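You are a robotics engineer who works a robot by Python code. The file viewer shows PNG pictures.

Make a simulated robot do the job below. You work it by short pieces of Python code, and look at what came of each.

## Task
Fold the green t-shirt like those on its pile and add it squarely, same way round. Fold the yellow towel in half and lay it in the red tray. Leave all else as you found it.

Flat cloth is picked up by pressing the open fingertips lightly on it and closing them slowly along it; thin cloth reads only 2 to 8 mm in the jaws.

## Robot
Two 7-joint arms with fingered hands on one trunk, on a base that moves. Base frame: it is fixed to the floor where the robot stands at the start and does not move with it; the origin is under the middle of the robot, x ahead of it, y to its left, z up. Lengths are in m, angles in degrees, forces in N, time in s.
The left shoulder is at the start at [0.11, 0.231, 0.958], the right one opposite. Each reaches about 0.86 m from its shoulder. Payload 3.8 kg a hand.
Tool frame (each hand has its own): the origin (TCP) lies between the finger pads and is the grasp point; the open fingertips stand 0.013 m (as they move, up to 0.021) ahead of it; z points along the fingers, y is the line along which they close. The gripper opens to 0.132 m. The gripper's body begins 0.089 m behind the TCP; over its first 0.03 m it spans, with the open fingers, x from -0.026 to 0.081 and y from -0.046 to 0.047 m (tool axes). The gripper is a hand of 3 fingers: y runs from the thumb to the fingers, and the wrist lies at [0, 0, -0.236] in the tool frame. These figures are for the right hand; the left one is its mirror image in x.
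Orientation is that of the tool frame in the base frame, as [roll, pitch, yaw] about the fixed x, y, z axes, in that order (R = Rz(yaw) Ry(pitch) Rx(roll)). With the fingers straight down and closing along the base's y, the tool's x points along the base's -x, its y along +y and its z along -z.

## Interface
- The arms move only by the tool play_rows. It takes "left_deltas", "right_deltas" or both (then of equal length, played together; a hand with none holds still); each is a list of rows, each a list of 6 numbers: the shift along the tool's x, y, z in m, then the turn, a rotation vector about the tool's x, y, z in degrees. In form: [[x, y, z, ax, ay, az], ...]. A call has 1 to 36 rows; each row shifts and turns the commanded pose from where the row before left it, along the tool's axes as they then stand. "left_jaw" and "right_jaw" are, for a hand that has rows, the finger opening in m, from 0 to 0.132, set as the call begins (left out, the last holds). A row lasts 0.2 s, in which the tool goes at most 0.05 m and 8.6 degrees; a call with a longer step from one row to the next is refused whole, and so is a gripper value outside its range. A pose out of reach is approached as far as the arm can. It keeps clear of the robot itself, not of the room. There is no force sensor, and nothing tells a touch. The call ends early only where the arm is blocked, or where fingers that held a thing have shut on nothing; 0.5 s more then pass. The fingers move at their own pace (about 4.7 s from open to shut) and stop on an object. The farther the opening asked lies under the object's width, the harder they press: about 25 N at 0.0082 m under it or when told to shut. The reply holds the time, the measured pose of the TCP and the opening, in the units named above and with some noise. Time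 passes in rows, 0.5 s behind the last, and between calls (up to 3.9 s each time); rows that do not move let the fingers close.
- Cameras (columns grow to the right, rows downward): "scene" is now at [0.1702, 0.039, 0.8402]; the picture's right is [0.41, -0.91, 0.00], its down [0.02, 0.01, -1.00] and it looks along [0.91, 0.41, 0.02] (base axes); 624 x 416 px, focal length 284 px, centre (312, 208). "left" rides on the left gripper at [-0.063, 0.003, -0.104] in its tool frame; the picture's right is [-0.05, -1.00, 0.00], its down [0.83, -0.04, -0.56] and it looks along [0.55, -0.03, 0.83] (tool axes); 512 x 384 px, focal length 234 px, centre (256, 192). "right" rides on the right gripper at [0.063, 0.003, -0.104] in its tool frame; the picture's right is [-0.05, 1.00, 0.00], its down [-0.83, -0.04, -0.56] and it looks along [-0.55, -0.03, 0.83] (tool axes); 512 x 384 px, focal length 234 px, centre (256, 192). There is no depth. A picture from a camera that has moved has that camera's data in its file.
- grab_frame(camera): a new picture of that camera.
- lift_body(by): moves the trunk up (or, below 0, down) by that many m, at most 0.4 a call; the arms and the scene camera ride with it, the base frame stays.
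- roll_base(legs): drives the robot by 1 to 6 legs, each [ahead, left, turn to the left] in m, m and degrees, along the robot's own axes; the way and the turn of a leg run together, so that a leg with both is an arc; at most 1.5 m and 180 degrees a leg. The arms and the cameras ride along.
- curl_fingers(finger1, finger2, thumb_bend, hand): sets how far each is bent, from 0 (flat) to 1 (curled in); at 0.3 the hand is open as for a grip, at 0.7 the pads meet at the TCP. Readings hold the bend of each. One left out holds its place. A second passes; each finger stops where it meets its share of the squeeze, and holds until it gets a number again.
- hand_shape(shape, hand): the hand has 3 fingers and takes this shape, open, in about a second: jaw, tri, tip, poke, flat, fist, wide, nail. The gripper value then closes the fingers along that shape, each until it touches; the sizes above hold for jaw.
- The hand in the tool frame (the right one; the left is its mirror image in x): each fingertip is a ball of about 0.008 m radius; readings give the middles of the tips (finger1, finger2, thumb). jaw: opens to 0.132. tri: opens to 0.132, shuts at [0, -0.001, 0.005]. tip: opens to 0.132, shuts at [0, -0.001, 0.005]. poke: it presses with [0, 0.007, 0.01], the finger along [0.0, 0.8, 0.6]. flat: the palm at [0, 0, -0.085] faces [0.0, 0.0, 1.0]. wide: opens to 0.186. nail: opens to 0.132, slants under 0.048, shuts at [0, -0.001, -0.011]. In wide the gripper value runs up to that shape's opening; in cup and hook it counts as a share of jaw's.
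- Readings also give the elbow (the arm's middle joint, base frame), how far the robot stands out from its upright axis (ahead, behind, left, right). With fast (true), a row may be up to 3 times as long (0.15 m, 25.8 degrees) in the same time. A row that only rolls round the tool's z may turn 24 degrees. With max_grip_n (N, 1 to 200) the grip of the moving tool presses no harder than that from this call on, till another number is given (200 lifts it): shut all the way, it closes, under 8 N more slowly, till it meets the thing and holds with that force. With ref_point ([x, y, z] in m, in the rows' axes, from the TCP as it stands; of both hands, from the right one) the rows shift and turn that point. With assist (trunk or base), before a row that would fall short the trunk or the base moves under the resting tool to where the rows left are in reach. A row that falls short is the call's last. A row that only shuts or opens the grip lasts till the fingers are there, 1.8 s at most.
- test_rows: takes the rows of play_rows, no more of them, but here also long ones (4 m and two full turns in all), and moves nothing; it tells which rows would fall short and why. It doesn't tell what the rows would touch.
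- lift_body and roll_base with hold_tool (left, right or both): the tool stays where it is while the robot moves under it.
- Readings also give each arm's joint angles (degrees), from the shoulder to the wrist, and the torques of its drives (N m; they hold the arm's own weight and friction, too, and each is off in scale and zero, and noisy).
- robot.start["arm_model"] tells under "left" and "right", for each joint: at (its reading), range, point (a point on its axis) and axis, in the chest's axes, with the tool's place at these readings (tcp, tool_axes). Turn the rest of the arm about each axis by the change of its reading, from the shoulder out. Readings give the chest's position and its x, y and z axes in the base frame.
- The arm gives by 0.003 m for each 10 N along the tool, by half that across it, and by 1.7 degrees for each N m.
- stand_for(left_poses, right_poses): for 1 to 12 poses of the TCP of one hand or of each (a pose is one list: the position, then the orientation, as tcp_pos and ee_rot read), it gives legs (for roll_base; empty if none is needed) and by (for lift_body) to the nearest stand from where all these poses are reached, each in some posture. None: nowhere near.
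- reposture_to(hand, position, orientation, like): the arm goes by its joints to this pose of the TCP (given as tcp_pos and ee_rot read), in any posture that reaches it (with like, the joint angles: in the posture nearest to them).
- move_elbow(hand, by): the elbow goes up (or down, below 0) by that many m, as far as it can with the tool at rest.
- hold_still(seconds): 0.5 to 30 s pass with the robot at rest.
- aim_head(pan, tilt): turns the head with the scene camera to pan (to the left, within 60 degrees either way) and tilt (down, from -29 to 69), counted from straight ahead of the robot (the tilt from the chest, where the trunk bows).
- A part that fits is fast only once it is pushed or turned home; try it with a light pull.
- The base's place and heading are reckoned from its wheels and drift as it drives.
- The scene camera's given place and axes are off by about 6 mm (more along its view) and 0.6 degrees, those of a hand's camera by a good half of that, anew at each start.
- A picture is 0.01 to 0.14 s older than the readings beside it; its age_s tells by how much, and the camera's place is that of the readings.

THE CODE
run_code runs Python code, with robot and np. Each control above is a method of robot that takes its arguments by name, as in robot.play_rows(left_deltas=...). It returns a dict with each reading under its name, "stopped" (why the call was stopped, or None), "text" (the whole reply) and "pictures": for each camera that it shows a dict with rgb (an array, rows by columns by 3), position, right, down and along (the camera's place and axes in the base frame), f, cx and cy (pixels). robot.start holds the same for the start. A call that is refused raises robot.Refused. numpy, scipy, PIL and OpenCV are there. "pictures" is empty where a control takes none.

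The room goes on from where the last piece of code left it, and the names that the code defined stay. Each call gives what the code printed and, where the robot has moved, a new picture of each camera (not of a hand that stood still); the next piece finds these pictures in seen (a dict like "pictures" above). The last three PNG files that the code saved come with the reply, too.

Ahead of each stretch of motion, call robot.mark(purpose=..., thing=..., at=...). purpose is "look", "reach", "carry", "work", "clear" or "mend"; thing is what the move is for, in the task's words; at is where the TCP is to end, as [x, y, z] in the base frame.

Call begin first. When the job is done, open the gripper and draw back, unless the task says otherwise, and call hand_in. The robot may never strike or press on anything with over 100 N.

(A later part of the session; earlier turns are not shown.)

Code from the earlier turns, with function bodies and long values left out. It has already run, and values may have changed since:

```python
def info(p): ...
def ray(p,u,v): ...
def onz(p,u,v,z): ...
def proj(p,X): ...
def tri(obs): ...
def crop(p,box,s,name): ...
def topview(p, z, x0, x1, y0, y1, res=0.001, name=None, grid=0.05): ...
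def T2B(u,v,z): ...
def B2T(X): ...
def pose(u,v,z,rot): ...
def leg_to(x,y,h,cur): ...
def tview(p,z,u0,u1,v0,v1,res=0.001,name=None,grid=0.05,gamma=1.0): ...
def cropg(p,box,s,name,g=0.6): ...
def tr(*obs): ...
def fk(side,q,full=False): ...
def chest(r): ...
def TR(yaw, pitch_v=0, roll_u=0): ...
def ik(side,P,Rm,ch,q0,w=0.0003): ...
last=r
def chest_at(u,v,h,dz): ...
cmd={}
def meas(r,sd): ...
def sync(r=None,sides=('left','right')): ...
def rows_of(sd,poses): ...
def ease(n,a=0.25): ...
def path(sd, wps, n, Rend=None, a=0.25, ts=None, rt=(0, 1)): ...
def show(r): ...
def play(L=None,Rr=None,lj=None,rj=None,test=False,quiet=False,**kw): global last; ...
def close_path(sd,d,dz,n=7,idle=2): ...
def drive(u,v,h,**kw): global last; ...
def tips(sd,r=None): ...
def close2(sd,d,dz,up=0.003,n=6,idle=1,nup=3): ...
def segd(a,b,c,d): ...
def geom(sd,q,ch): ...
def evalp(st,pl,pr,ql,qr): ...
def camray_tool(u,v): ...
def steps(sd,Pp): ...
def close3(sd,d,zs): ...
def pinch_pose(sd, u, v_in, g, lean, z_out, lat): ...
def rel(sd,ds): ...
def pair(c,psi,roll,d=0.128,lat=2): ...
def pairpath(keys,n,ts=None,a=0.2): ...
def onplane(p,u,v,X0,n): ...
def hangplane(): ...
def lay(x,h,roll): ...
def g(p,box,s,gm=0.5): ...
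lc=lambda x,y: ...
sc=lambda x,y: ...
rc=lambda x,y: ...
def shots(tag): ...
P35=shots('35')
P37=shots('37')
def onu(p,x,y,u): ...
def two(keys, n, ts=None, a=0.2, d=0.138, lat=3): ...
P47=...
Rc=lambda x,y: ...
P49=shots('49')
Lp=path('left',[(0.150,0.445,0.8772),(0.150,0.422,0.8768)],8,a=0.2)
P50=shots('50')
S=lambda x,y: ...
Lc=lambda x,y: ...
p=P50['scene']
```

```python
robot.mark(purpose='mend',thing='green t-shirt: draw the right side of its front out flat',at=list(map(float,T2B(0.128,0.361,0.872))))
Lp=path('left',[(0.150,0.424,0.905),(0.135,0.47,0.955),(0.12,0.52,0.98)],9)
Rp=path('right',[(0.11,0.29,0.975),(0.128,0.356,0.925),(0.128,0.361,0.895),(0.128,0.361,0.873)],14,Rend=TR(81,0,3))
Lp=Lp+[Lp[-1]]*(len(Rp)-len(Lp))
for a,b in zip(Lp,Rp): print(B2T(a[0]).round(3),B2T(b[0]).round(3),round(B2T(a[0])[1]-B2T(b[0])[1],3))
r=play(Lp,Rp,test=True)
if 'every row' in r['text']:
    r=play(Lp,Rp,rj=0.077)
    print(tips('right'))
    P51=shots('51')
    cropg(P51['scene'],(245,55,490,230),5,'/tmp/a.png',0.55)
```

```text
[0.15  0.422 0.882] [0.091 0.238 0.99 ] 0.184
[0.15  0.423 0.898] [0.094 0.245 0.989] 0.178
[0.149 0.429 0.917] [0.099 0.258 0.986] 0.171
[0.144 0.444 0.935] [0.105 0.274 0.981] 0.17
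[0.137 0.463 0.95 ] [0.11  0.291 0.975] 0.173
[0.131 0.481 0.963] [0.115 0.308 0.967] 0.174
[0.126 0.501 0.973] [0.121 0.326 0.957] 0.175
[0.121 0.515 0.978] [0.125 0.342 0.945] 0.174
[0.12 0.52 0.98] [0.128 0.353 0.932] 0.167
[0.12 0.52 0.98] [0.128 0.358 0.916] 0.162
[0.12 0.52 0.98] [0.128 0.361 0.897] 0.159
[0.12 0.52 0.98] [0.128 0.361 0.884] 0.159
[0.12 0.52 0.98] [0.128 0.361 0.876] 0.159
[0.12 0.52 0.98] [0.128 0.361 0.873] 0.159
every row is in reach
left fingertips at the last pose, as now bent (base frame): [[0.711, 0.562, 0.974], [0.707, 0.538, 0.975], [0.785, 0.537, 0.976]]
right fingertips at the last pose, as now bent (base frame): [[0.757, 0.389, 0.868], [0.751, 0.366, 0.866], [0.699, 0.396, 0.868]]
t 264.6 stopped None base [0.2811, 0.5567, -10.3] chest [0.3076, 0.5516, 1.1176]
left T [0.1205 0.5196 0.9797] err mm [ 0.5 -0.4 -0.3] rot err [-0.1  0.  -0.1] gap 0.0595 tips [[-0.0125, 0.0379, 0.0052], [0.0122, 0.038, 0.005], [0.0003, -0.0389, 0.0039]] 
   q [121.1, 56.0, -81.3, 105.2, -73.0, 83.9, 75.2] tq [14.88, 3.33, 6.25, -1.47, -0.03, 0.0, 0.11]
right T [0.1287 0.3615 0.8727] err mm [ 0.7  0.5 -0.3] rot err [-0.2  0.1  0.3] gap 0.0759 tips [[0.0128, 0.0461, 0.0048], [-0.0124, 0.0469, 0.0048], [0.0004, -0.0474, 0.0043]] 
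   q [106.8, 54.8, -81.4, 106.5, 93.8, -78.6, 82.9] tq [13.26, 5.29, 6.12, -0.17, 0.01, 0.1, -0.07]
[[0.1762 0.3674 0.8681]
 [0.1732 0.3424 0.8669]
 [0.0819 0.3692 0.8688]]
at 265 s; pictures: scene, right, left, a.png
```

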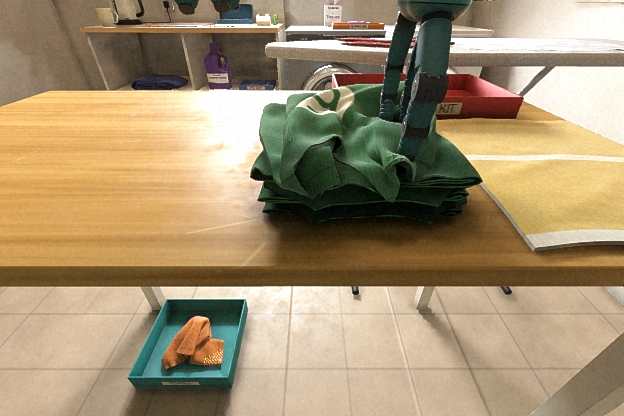

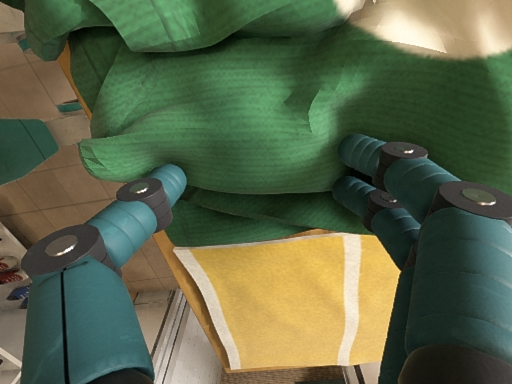

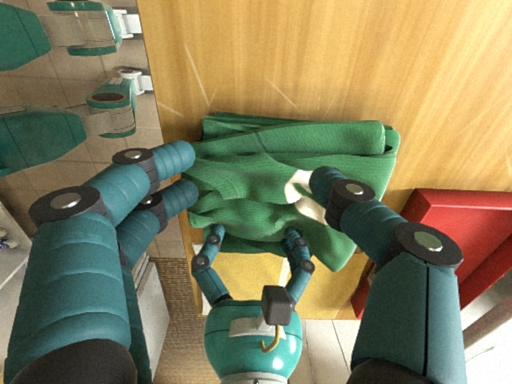

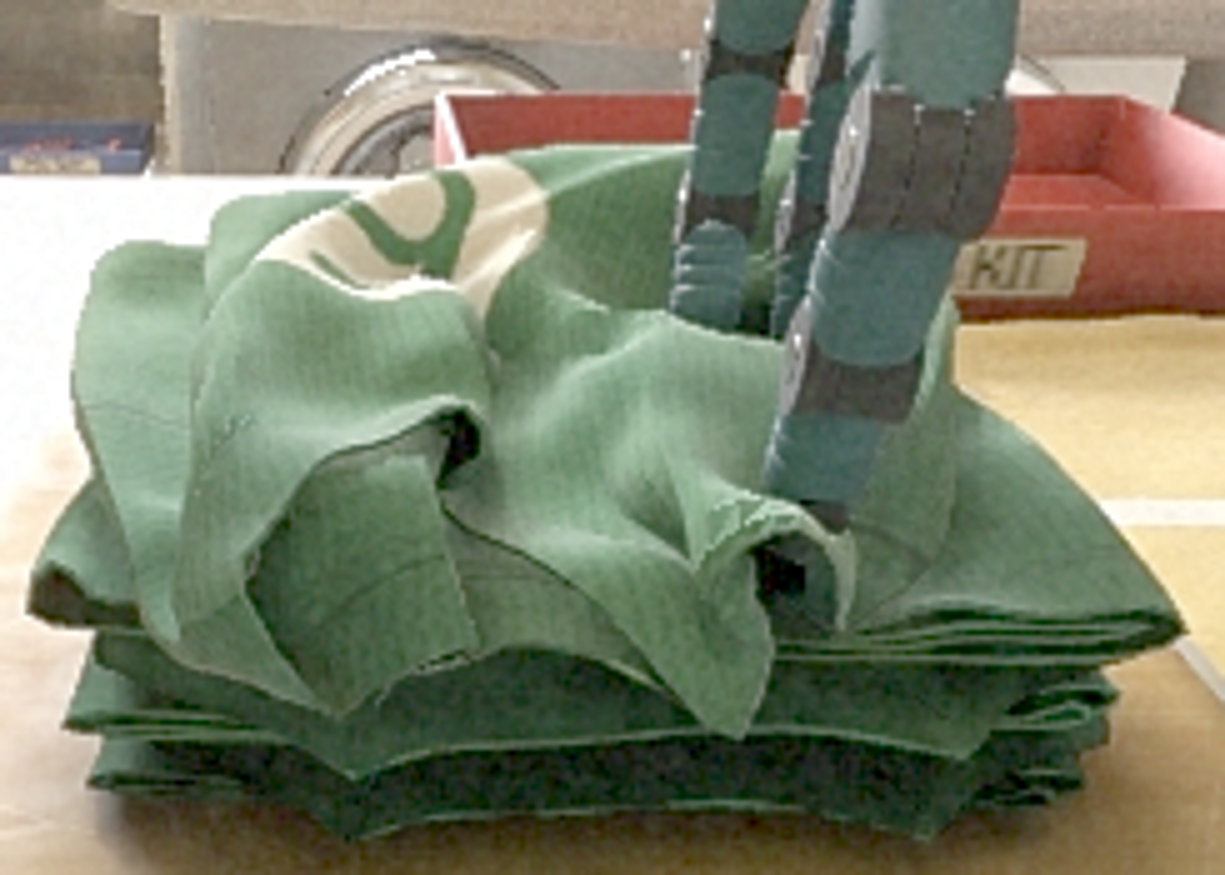

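```python
robot.mark(purpose='mend',thing='green t-shirt: draw the right side of its front out flat',at=list(map(float,T2B(0.123,0.331,0.872))))
Rp=path('right',[(0.126,0.347,0.872),(0.123,0.331,0.8715)],7,Rend=TR(87,0,1))
r=play(None,Rp)
print(tips('right'))
P52=shots('52')
cropg(P52['scene'],(245,55,490,230),5,'/tmp/a.png',0.55)
cropg(P52['left'],(170,100,420,290),4,'/tmp/c.png',0.8)
```

```text
t 266.8 stopped None base [0.2811, 0.5567, -10.3] chest [0.3077, 0.5517, 1.1174]
left T [0.1204 0.5197 0.9796] err mm [ 0.4 -0.3 -0.4] rot err [-0.1  0.  -0.1] gap 0.0595 tips [[-0.0125, 0.0379, 0.0052], [0.0122, 0.038, 0.005], [0.0003, -0.0389, 0.0039]] 
   q [121.1, 56.0, -81.3, 105.2, -72.9, 83.9, 75.2] tq [15.18, 3.72, 6.28, -1.21, 0.0, -0.01, 0.12]
right T [0.1243 0.331  0.8712] err mm [ 1.3 -0.  -0.3] rot err [ 0.3 -0.1 -0.1] gap 0.0771 tips [[0.0114, 0.0478, 0.0045], [-0.0124, 0.0469, 0.0048], [0.0004, -0.0474, 0.0043]] 
   q [106.7, 59.1, -82.7, 109.4, 93.6, -78.7, 75.9] tq [12.72, 4.6, 5.85, -0.69, 0.1, -0.15, -0.06]
[[0.1727 0.3399 0.867 ]
 [0.1705 0.3162 0.8661]
 [0.077  0.334  0.8669]]
at 267 s; pictures: scene, right, a.png, c.png
```

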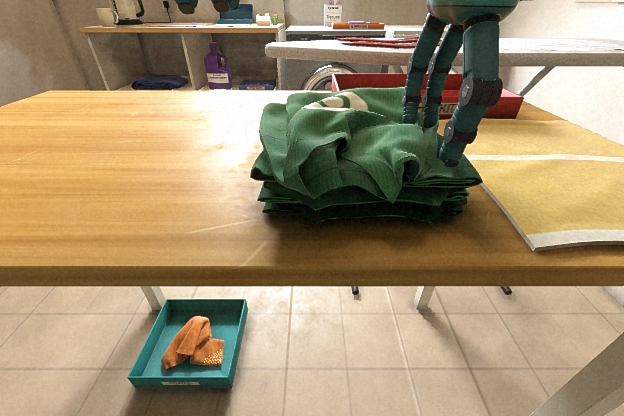

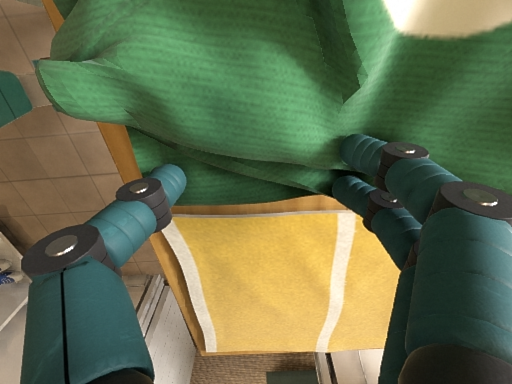

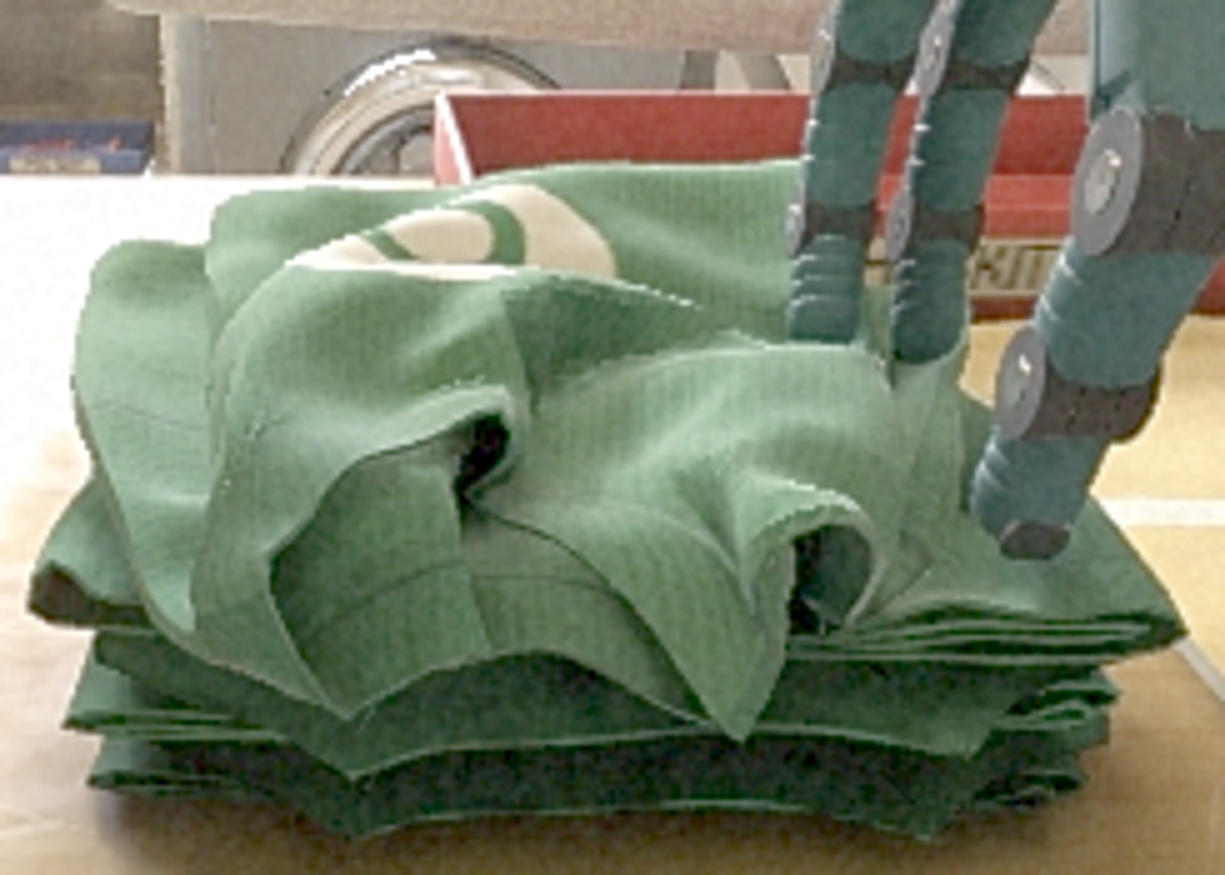

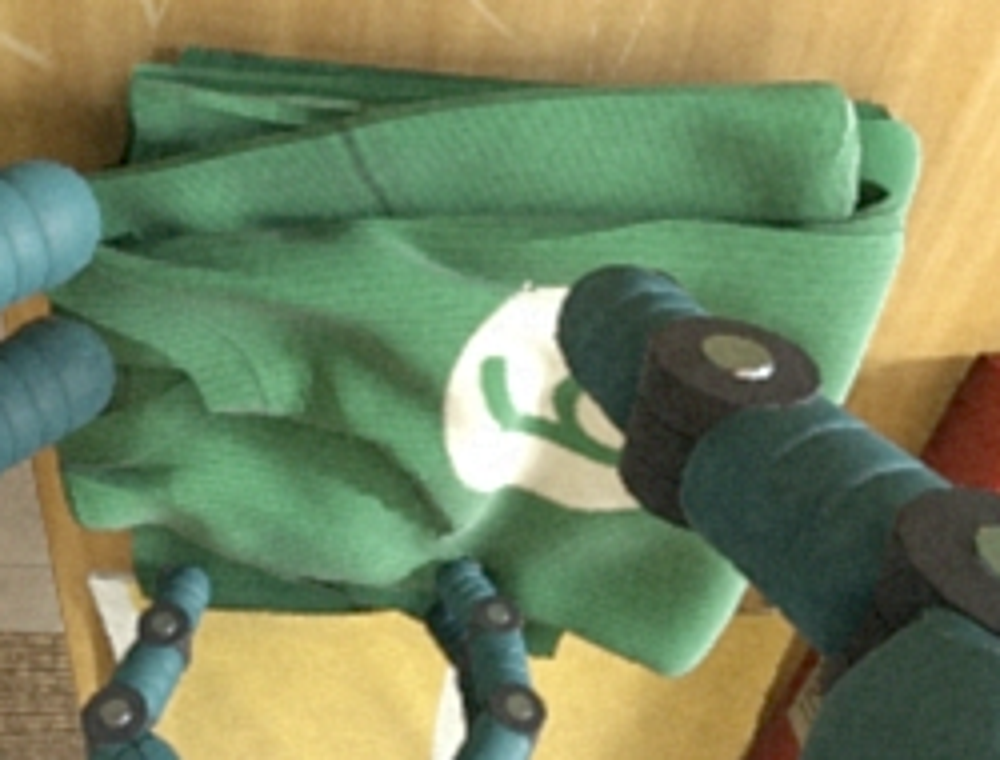

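```python
cropg(P52['right'],(10,0,230,220),4,'/tmp/b.png',0.7)
cropg(P52['scene'],(370,130,480,215),10,'/tmp/a.png',0.5)
cropg(P52['left'],(175,185,250,260),10,'/tmp/c.png',0.7)
```

```text
at 267 s; pictures: b.png, a.png, c.png
```

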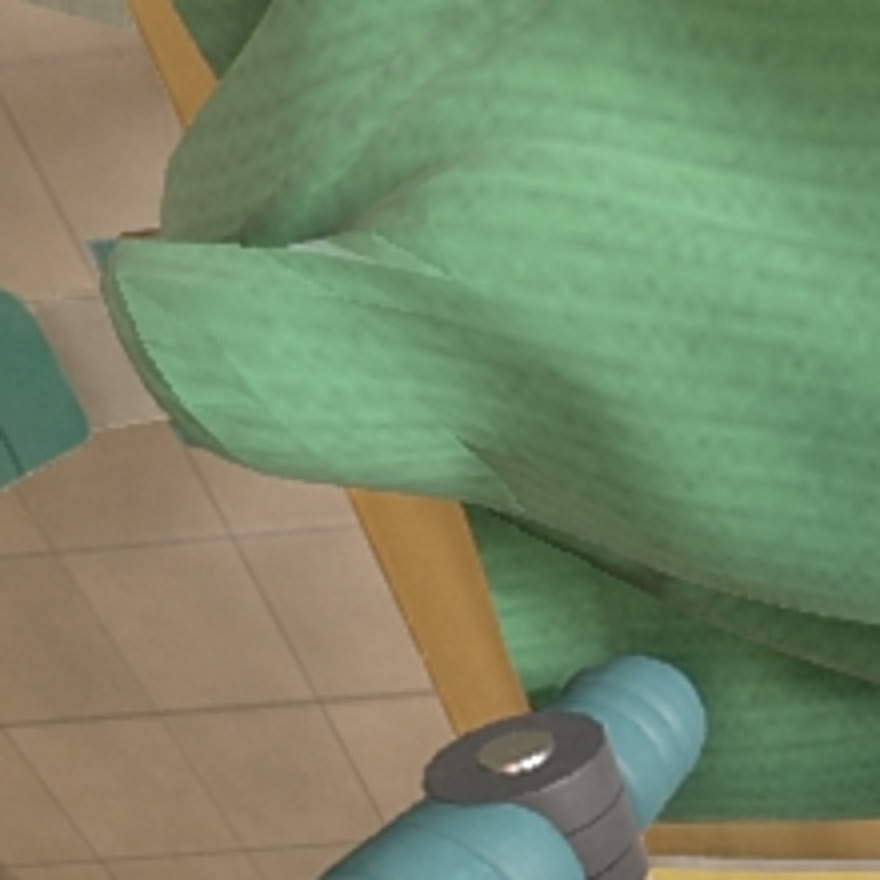

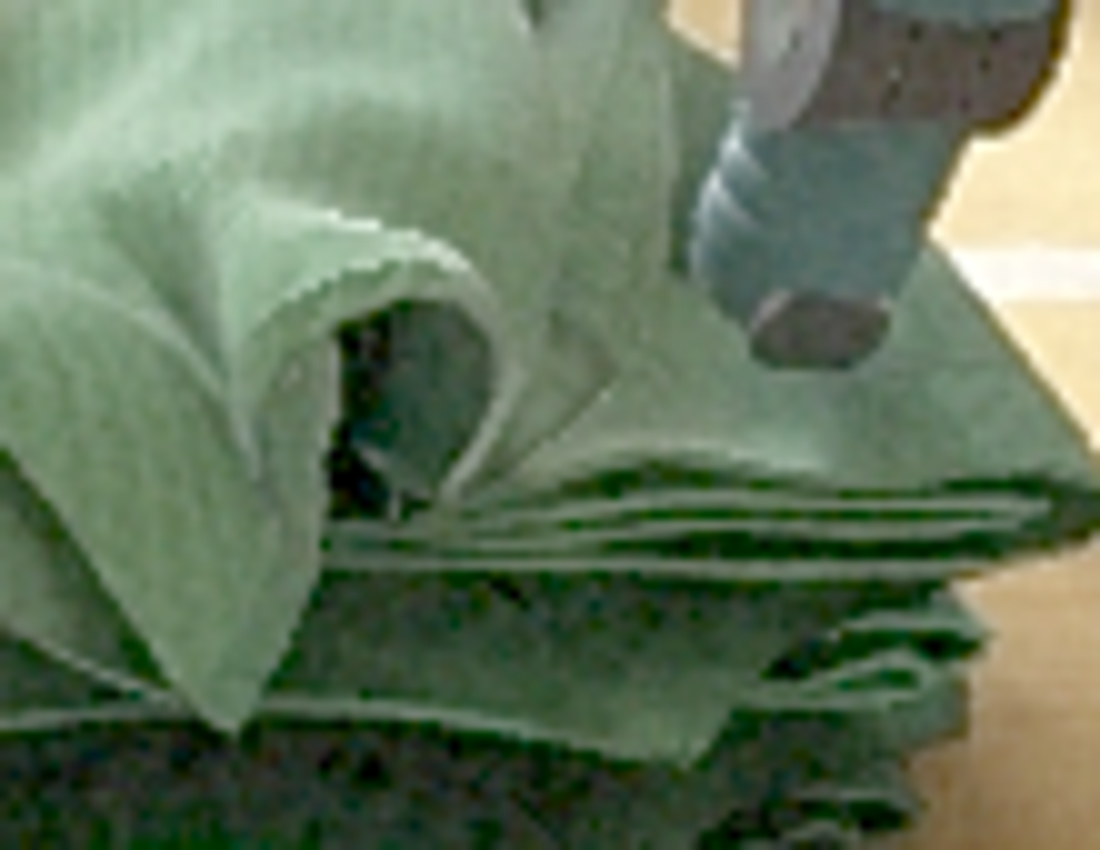

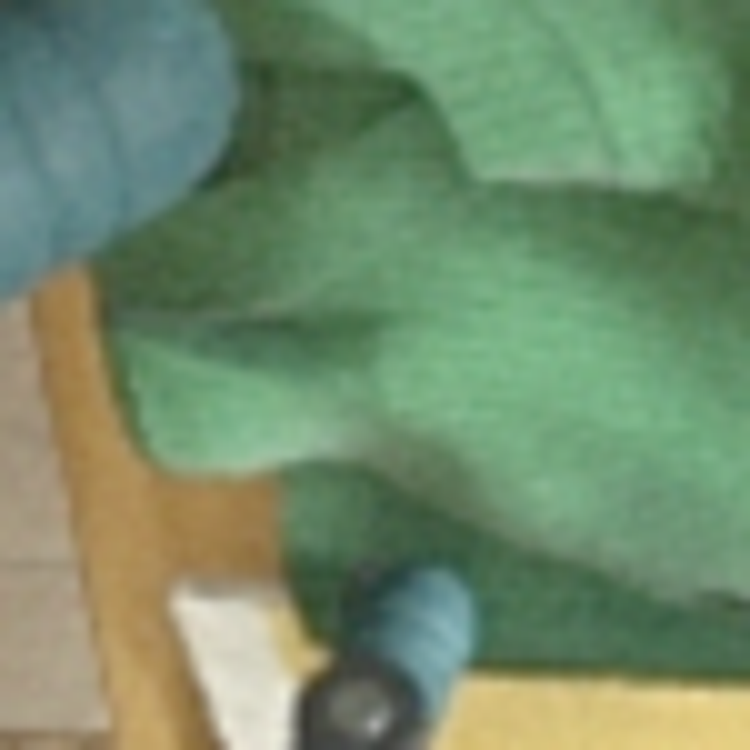

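```python
S=lambda x,y:(P52['scene'],370+x/10,130+y/10)
Lc=lambda x,y:(P52['left'],175+x/10,185+y/10)
Rc=lambda x,y:(P52['right'],10+x/4,y/4)
for k,obs in {
 'arch left top':[S(250,365),Rc(115,245),Lc(115,325)],
 'arch left top2':[S(250,365),Rc(115,245)],
 'arch mid':[S(400,270),Rc(160,385)],
 'arch mid L':[S(400,270),Lc(140,440)],
 'arch right':[S(490,300),Rc(260,470)],
 'arch right L':[S(490,300),Lc(215,472)],
 'thumb tip':[S(800,260),Rc(635,720)],
 }.items():
    x,e=tr(*obs); print(k,x.round(3),np.round(e,1).tolist())
print(tips('right'))
p=P52['scene']
for k,(x,y) in {'foot':(445,495),'mouth':(415,400),'tip':(232,735),'hemflap top':(680,440),'hem':(600,570)}.items():
    print(k,[onu(p,370+x/10,130+y/10,u).round(3) for u in (0.03,0.045,0.06)])
```

```text
arch left top [0.043 0.391 0.87 ] [[-1.9, -0.1], [-2.6, 6.1], [1.0, -0.9]]
arch left top2 [0.044 0.391 0.869] [[-2.6, 0.1], [1.1, 5.2]]
arch mid [0.047 0.379 0.876] [[-1.5, 0.2], [0.3, 2.7]]
arch mid L [0.045 0.378 0.877] [[1.1, -0.9], [-0.0, -0.8]]
arch right [0.05  0.37  0.872] [[-0.5, 0.1], [0.1, 0.8]]
arch right L [0.052 0.368 0.872] [[1.5, -1.3], [0.0, -1.1]]
thumb tip [0.077 0.332 0.863] [[1.0, -0.4], [0.2, -1.5]]
[[0.1727 0.3399 0.867 ]
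 [0.1705 0.3162 0.8661]
 [0.077  0.334  0.8669]]
foot [array([0.03 , 0.378, 0.866]), array([0.045, 0.372, 0.858]), array([0.06 , 0.366, 0.849])]
mouth [array([0.03 , 0.382, 0.874]), array([0.045, 0.376, 0.866]), array([0.06 , 0.37 , 0.858])]
tip [array([0.03 , 0.39 , 0.846]), array([0.045, 0.385, 0.836]), array([0.06 , 0.379, 0.825])]
hemflap top [array([0.03 , 0.363, 0.871]), array([0.045, 0.355, 0.863]), array([0.06 , 0.347, 0.855])]
hem [array([0.03 , 0.366, 0.86 ]), array([0.045, 0.358, 0.851]), array([0.06 , 0.351, 0.842])]
at 267 s; pictures: none, as the robot has not moved
```

```python
robot.mark(purpose='mend',thing='green t-shirt: draw the right shoulder out to its corner',at=list(map(float,T2B(0.094,0.358,0.869))))
Rp=path('right',[(0.121,0.334,0.895),(0.105,0.375,0.905),(0.094,0.393,0.89),(0.094,0.393,0.8695)],11,Rend=TR(73,-3,0))
r=play(None,Rp,rj=0.04)
print(tips('right'))
P53=shots('53')
cropg(P53['scene'],(245,55,490,230),5,'/tmp/a.png',0.55)
```

```text
t 269.5 stopped None base [0.2811, 0.5567, -10.3] chest [0.3075, 0.5517, 1.118]
left T [0.1205 0.5196 0.9796] err mm [ 0.5 -0.4 -0.4] rot err [-0.1  0.  -0.1] gap 0.0595 tips [[-0.0125, 0.0379, 0.0052], [0.0122, 0.038, 0.005], [0.0003, -0.0389, 0.0039]] 
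   q [121.0, 55.9, -81.3, 105.2, -73.0, 83.8, 75.2] tq [15.26, 3.96, 6.43, -1.36, -0.02, -0.02, 0.12]
right T [0.0946 0.3935 0.8688] err mm [ 0.6  0.5 -0.7] rot err [-0.1 -0.   0. ] gap 0.04 tips [[0.012, 0.0286, 0.0053], [-0.0117, 0.0277, 0.0051], [0.0001, -0.0289, 0.0034]] 
   q [109.8, 49.7, -84.0, 112.8, 89.3, -79.2, 103.7] tq [13.03, 4.25, 5.82, -0.24, -0.02, 0.05, -0.06]
[[0.1257 0.3966 0.8651]
 [0.1179 0.3742 0.8649]
 [0.0672 0.4021 0.8639]]
at 269 s; pictures: scene, right, a.png
```

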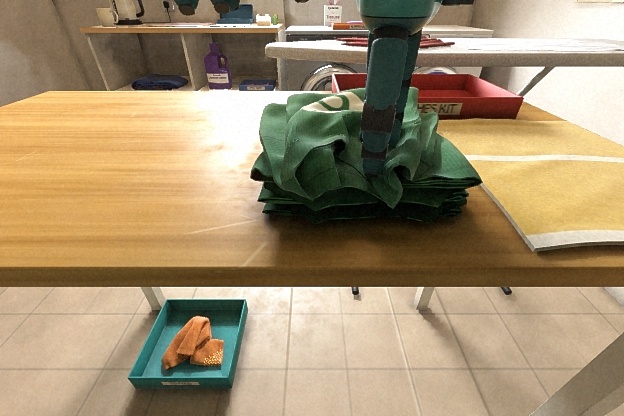

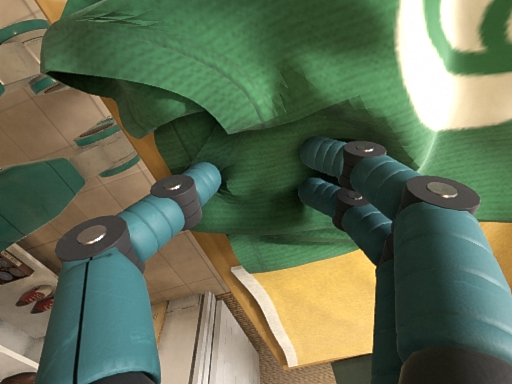

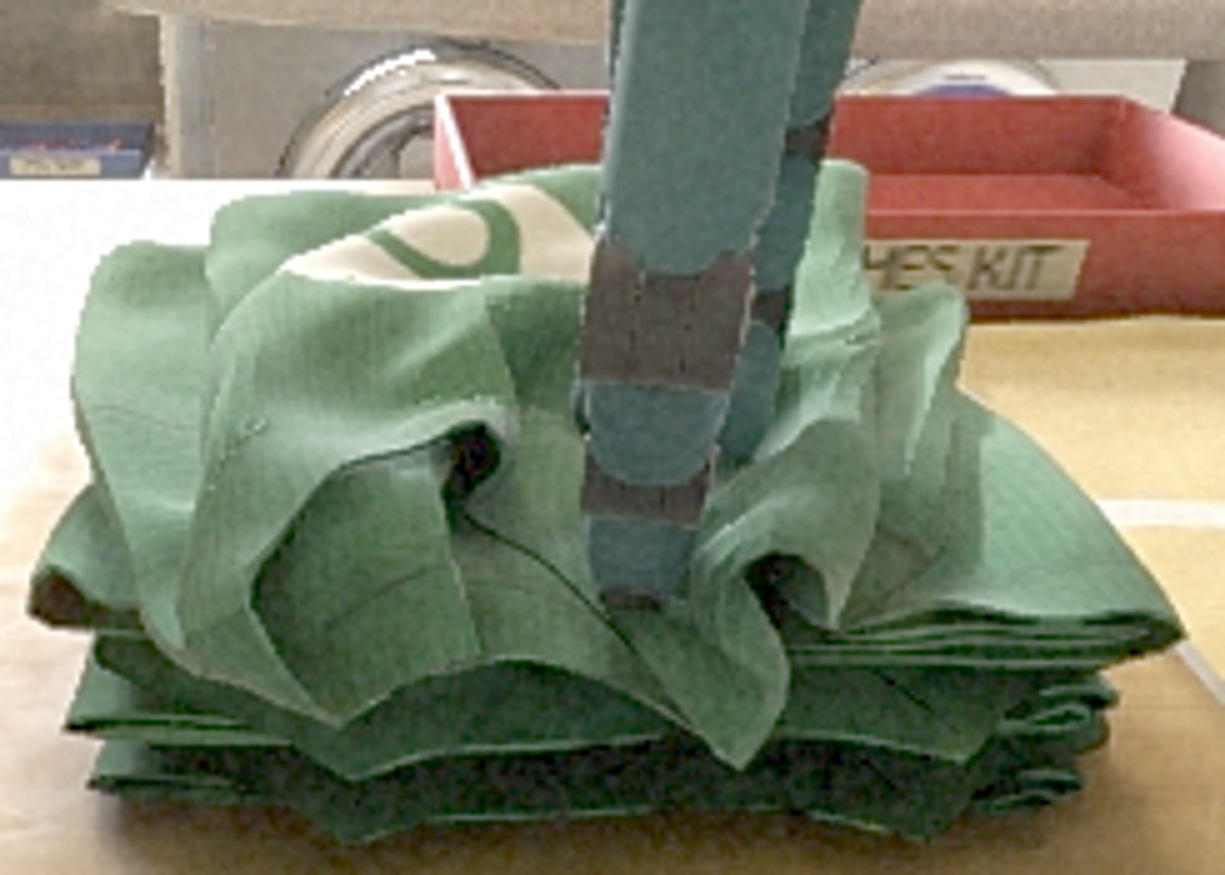

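```python
Rp=path('right',[(0.094,0.376,0.869),(0.093,0.358,0.8695)],8,Rend=TR(83,-3,0))
r=play(None,Rp)
print(tips('right'))
P54=shots('54')
cropg(P54['scene'],(245,55,490,230),5,'/tmp/a.png',0.55)
cropg(P54['left'],(170,100,420,290),4,'/tmp/c.png',0.8)
```

```text
t 271.3 stopped None base [0.2811, 0.5567, -10.3] chest [0.3074, 0.5517, 1.118]
left T [0.1203 0.5197 0.9796] err mm [ 0.3 -0.3 -0.4] rot err [-0.1  0.  -0.1] gap 0.0595 tips [[-0.0125, 0.0379, 0.0052], [0.0122, 0.038, 0.005], [0.0003, -0.0389, 0.0039]] 
   q [121.0, 55.9, -81.3, 105.2, -73.0, 83.8, 75.2] tq [15.18, 3.23, 6.21, -1.36, -0.06, 0.04, 0.07]
right T [0.094  0.3582 0.8691] err mm [ 1.   0.2 -0.4] rot err [ 0.2  0.2 -0.2] gap 0.0402 tips [[0.012, 0.0286, 0.0053], [-0.0117, 0.0277, 0.0051], [0.0001, -0.0289, 0.0034]] 
   q [108.2, 55.9, -83.7, 116.3, 89.2, -78.6, 91.0] tq [12.5, 4.9, 5.76, -0.26, 0.08, -0.23, -0.05]
[[0.1241 0.3666 0.8653]
 [0.1203 0.3432 0.8653]
 [0.0656 0.3619 0.8643]]
at 272 s; pictures: scene, right, a.png, c.png
```

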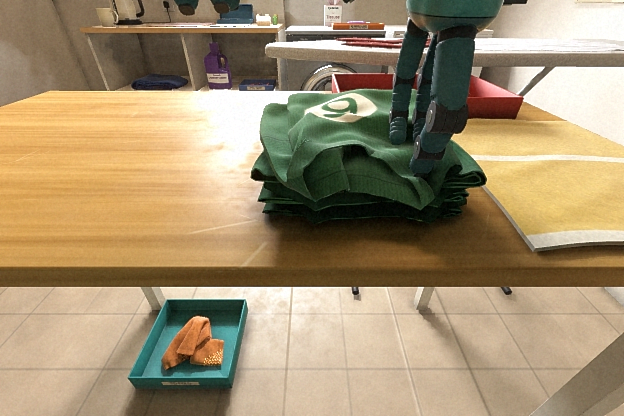

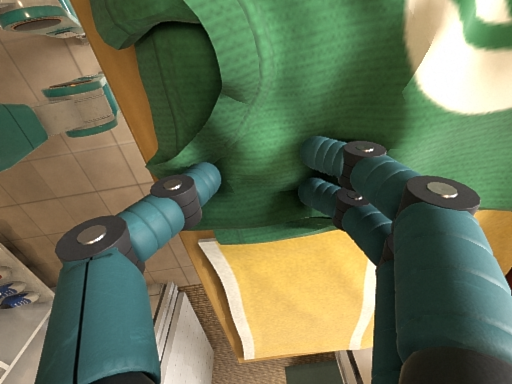

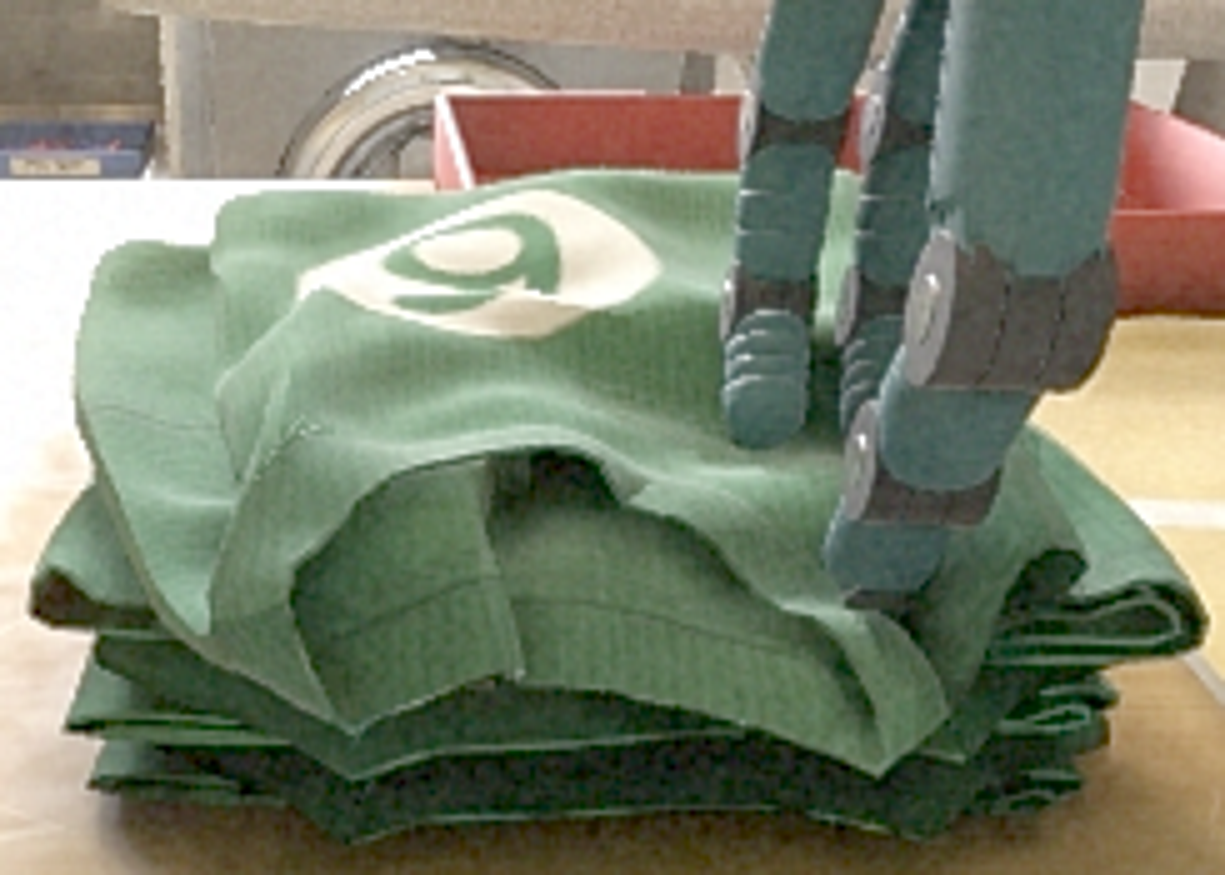

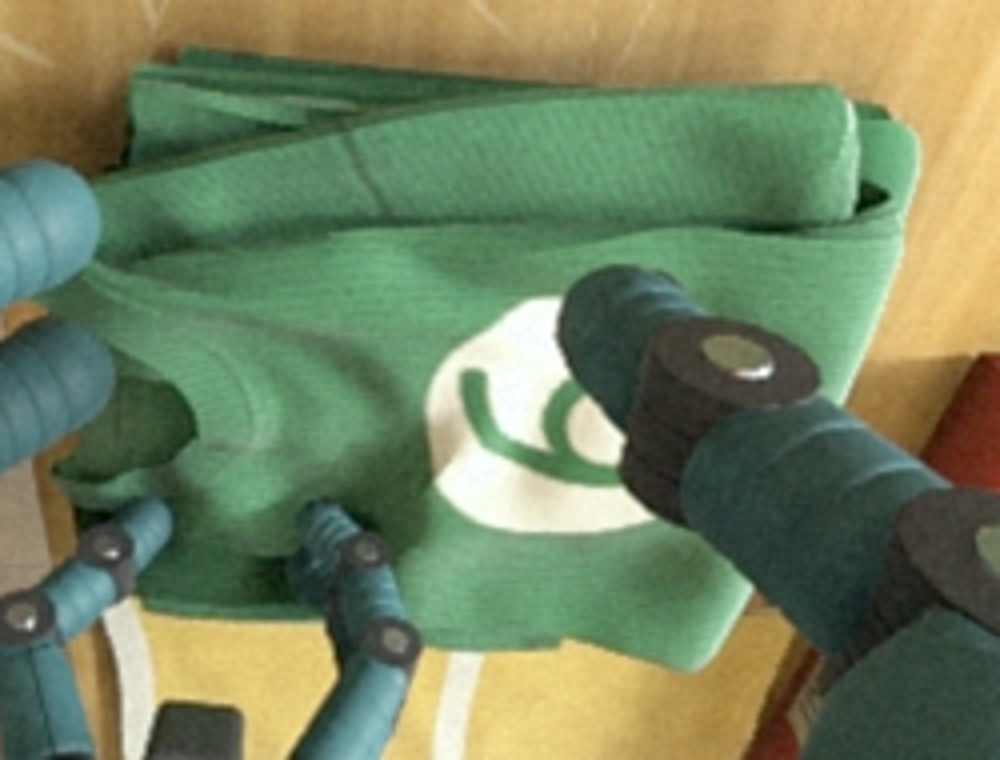

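```python
robot.mark(purpose='clear',thing='green t-shirt',at=list(map(float,T2B(0.10,0.34,0.98))))
Rp=path('right',[(0.093,0.352,0.871)],2)
sv=cmd['right']; cmd['right']=Rp[-1]
Rp2=path('right',[(0.094,0.351,0.90),(0.10,0.34,0.98)],7,Rend=TR(90,0,0),rt=(0.3,1))
cmd['right']=sv
r=play(None,Rp+Rp2)
P55=shots('55')
cropg(P55['scene'],(245,55,490,230),5,'/tmp/a.png',0.55)
tview(P55['left'],0.862,0.0,0.36,0.25,0.56,res=0.0005,name='/tmp/c.png',gamma=0.8)
tview(P55['right'],0.862,0.0,0.36,0.25,0.56,res=0.0005,name='/tmp/b.png',gamma=0.8)
```

```text
t 273.8 stopped None base [0.2811, 0.5567, -10.3] chest [0.3076, 0.5517, 1.1177]
left T [0.1204 0.5197 0.9796] err mm [ 0.4 -0.3 -0.4] rot err [-0.1  0.  -0.1] gap 0.0595 tips [[-0.0125, 0.0379, 0.0052], [0.0122, 0.038, 0.005], [0.0003, -0.0389, 0.0039]] 
   q [121.1, 56.0, -81.3, 105.2, -73.0, 83.8, 75.2] tq [15.25, 3.22, 6.34, -1.27, -0.01, 0.02, 0.09]
right T [0.1005 0.3403 0.9794] err mm [ 0.5  0.3 -0.6] rot err [ 0.2 -0.3 -0.2] gap 0.0402 tips [[0.012, 0.0286, 0.0053], [-0.0117, 0.0277, 0.0051], [0.0001, -0.0289, 0.0034]] 
   q [117.1, 61.3, -76.5, 111.9, 104.9, -89.0, 76.3] tq [12.98, 3.68, 6.15, -1.66, 0.06, -0.02, -0.01]
at 274 s; pictures: scene, right, a.png, c.png, b.png
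```

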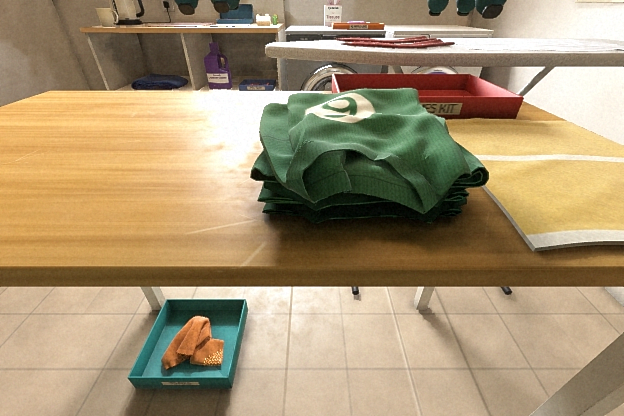

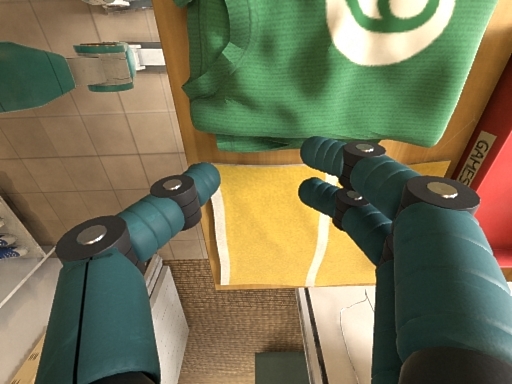

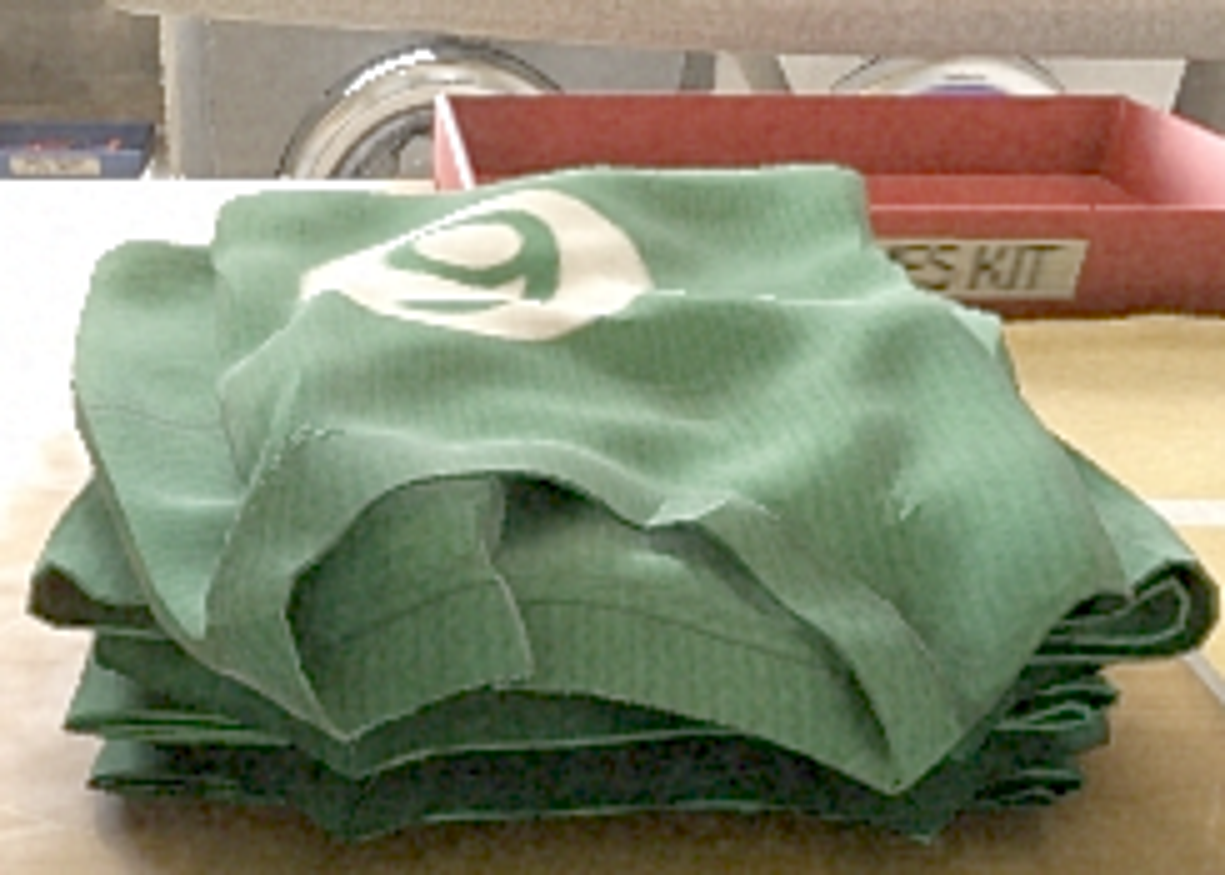

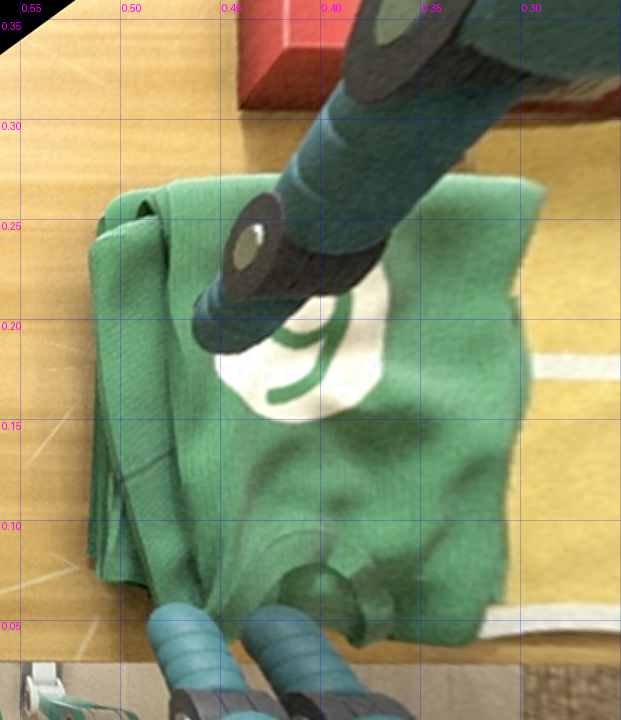

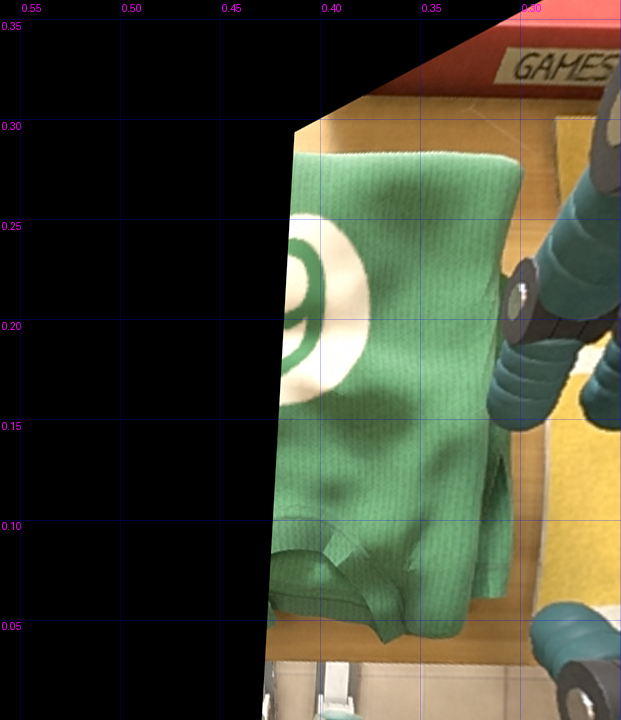

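```python
tview(P49['right'],0.803,-0.02,0.42,-0.05,0.33,res=0.0005,name='/tmp/b.png',gamma=1.0)
tview(P55['scene'],0.803,-0.02,0.42,-0.05,0.33,res=0.0005,name='/tmp/a.png',gamma=1.0)
tview(P35['right'],0.846,0.30,0.66,0.02,0.46,res=0.0005,name='/tmp/c.png',gamma=1.0)
```

```text
at 274 s; pictures: b.png, a.png, c.png
```

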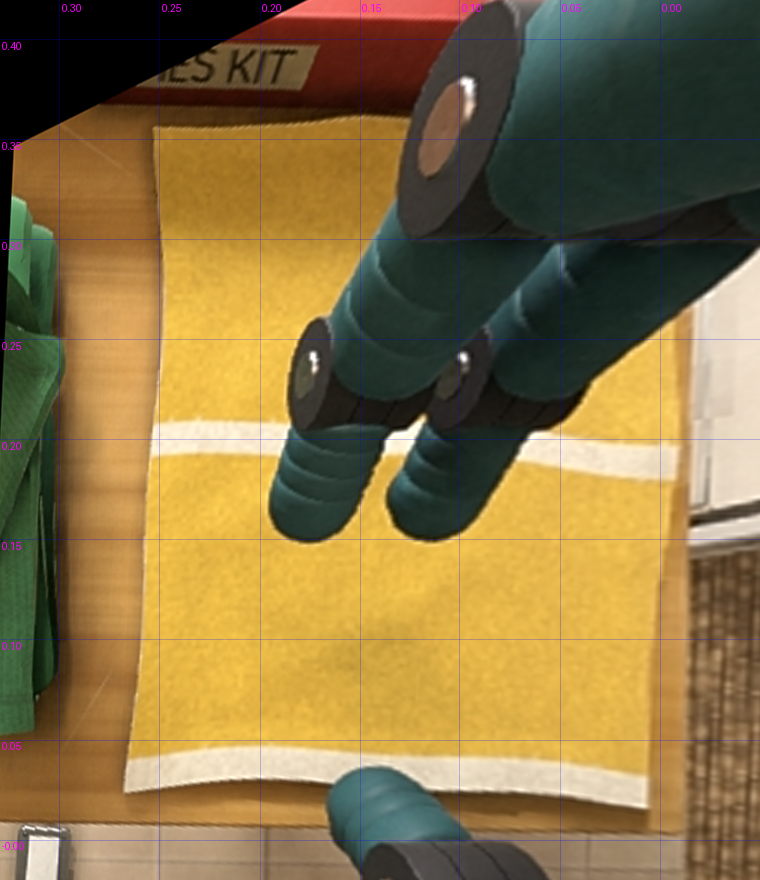

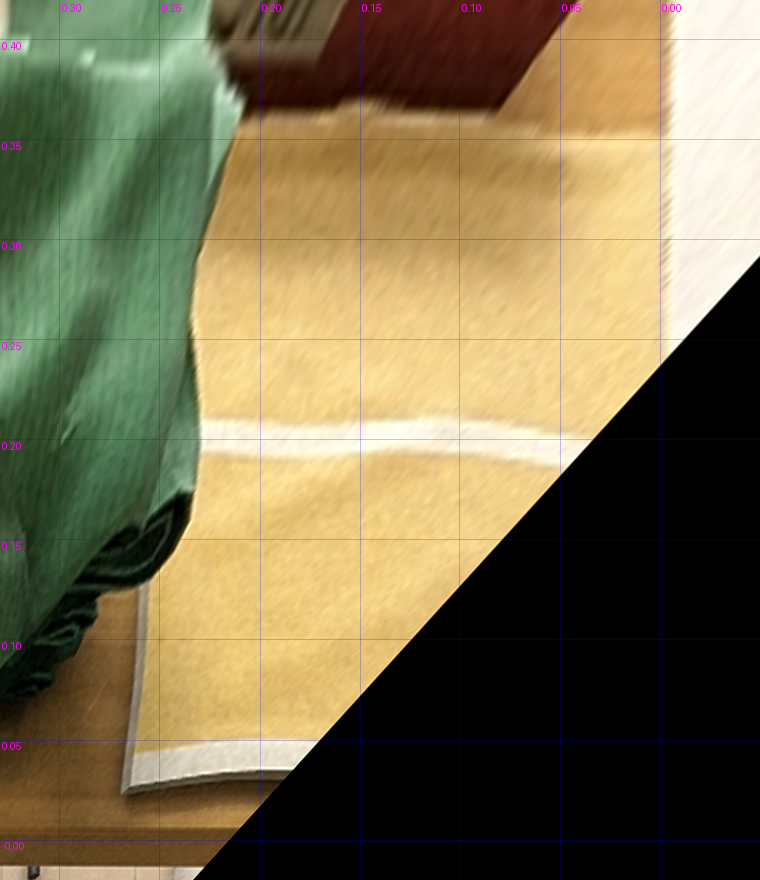

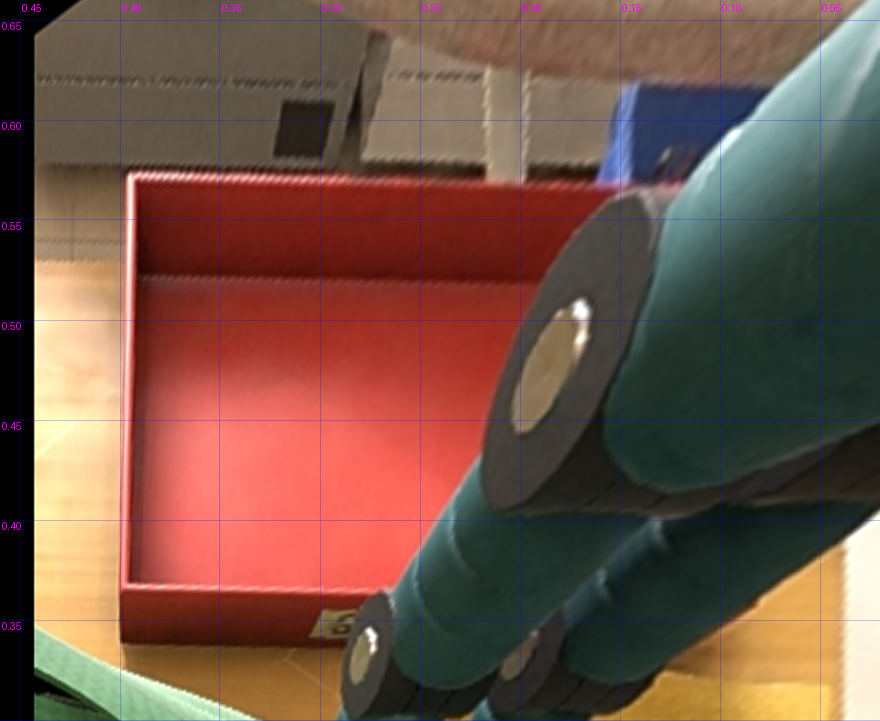

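```python
tview(P47['left'],0.08,-0.7,0.3,0.0,1.1,res=0.0015,name='/tmp/a.png',gamma=0.8,grid=0.1)
tview(P47['right'],0.08,-0.7,0.3,-0.6,0.6,res=0.0015,name='/tmp/b.png',gamma=0.8,grid=0.1)
tview(P37['scene'],0.0,-0.2,0.8,-0.3,1.2,res=0.0015,name='/tmp/c.png',gamma=0.8,grid=0.1)
print(robot.start['text'][:1500])
```

```text
time_s: 0.0
left_tcp_pos: [0.3678, 0.2378, 1.0197]
left_ee_rot: [-179.6, -0.1, -179.7]
left_finger_gap: 0.1319
left_shape: jaw
left_bend: [0.3, 0.3, 0.3]
left_fingertips: [[-0.0115, 0.0742, 0.0057], [0.0123, 0.0747, 0.0051], [0.0004, -0.0754, 0.0041]]
left_joint angles: [164.7, 88.3, -77.8, 112.3, -46.0, 115.0, -20.1]
left_joint torques: [8.41, -3.28, 3.98, -2.75, -0.03, -0.02, 0.12]
left_elbow: [0.2572, 0.4761, 1.1109]
right_tcp_pos: [0.4301, -0.0903, 0.9474]
right_ee_rot: [179.5, 0.2, 179.8]
right_finger_gap: 0.1319
right_shape: jaw
right_bend: [0.3, 0.3, 0.3]
right_fingertips: [[0.0127, 0.0736, 0.0045], [-0.0119, 0.0746, 0.0051], [0.0004, -0.0755, 0.0042]]
right_joint angles: [154.7, 64.5, -79.3, 107.4, 123.9, -99.0, -10.3]
right_joint torques: [11.17, 1.57, 5.21, -3.23, 0.1, -0.01, -0.12]
right_elbow: [0.3519, -0.3741, 1.1181]
trunk travel left (down, up): [-0.236, 0.246]
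robot x, y, heading: [-0.004, -0.0006, -0.0]
stands out: [0.47, 0.3, 0.54, 0.43]
chest position: [0.0666, 0.0002, 0.9419]
chest axes: [[0.8077, 0.0, -0.5896], [0.0, 1.0, 0.0], [0.5896, 0.0, 0.8077]]
head pan, tilt: [24.2, -1.4]
at 274 s; pictures: a.png, b.png, c.png
```

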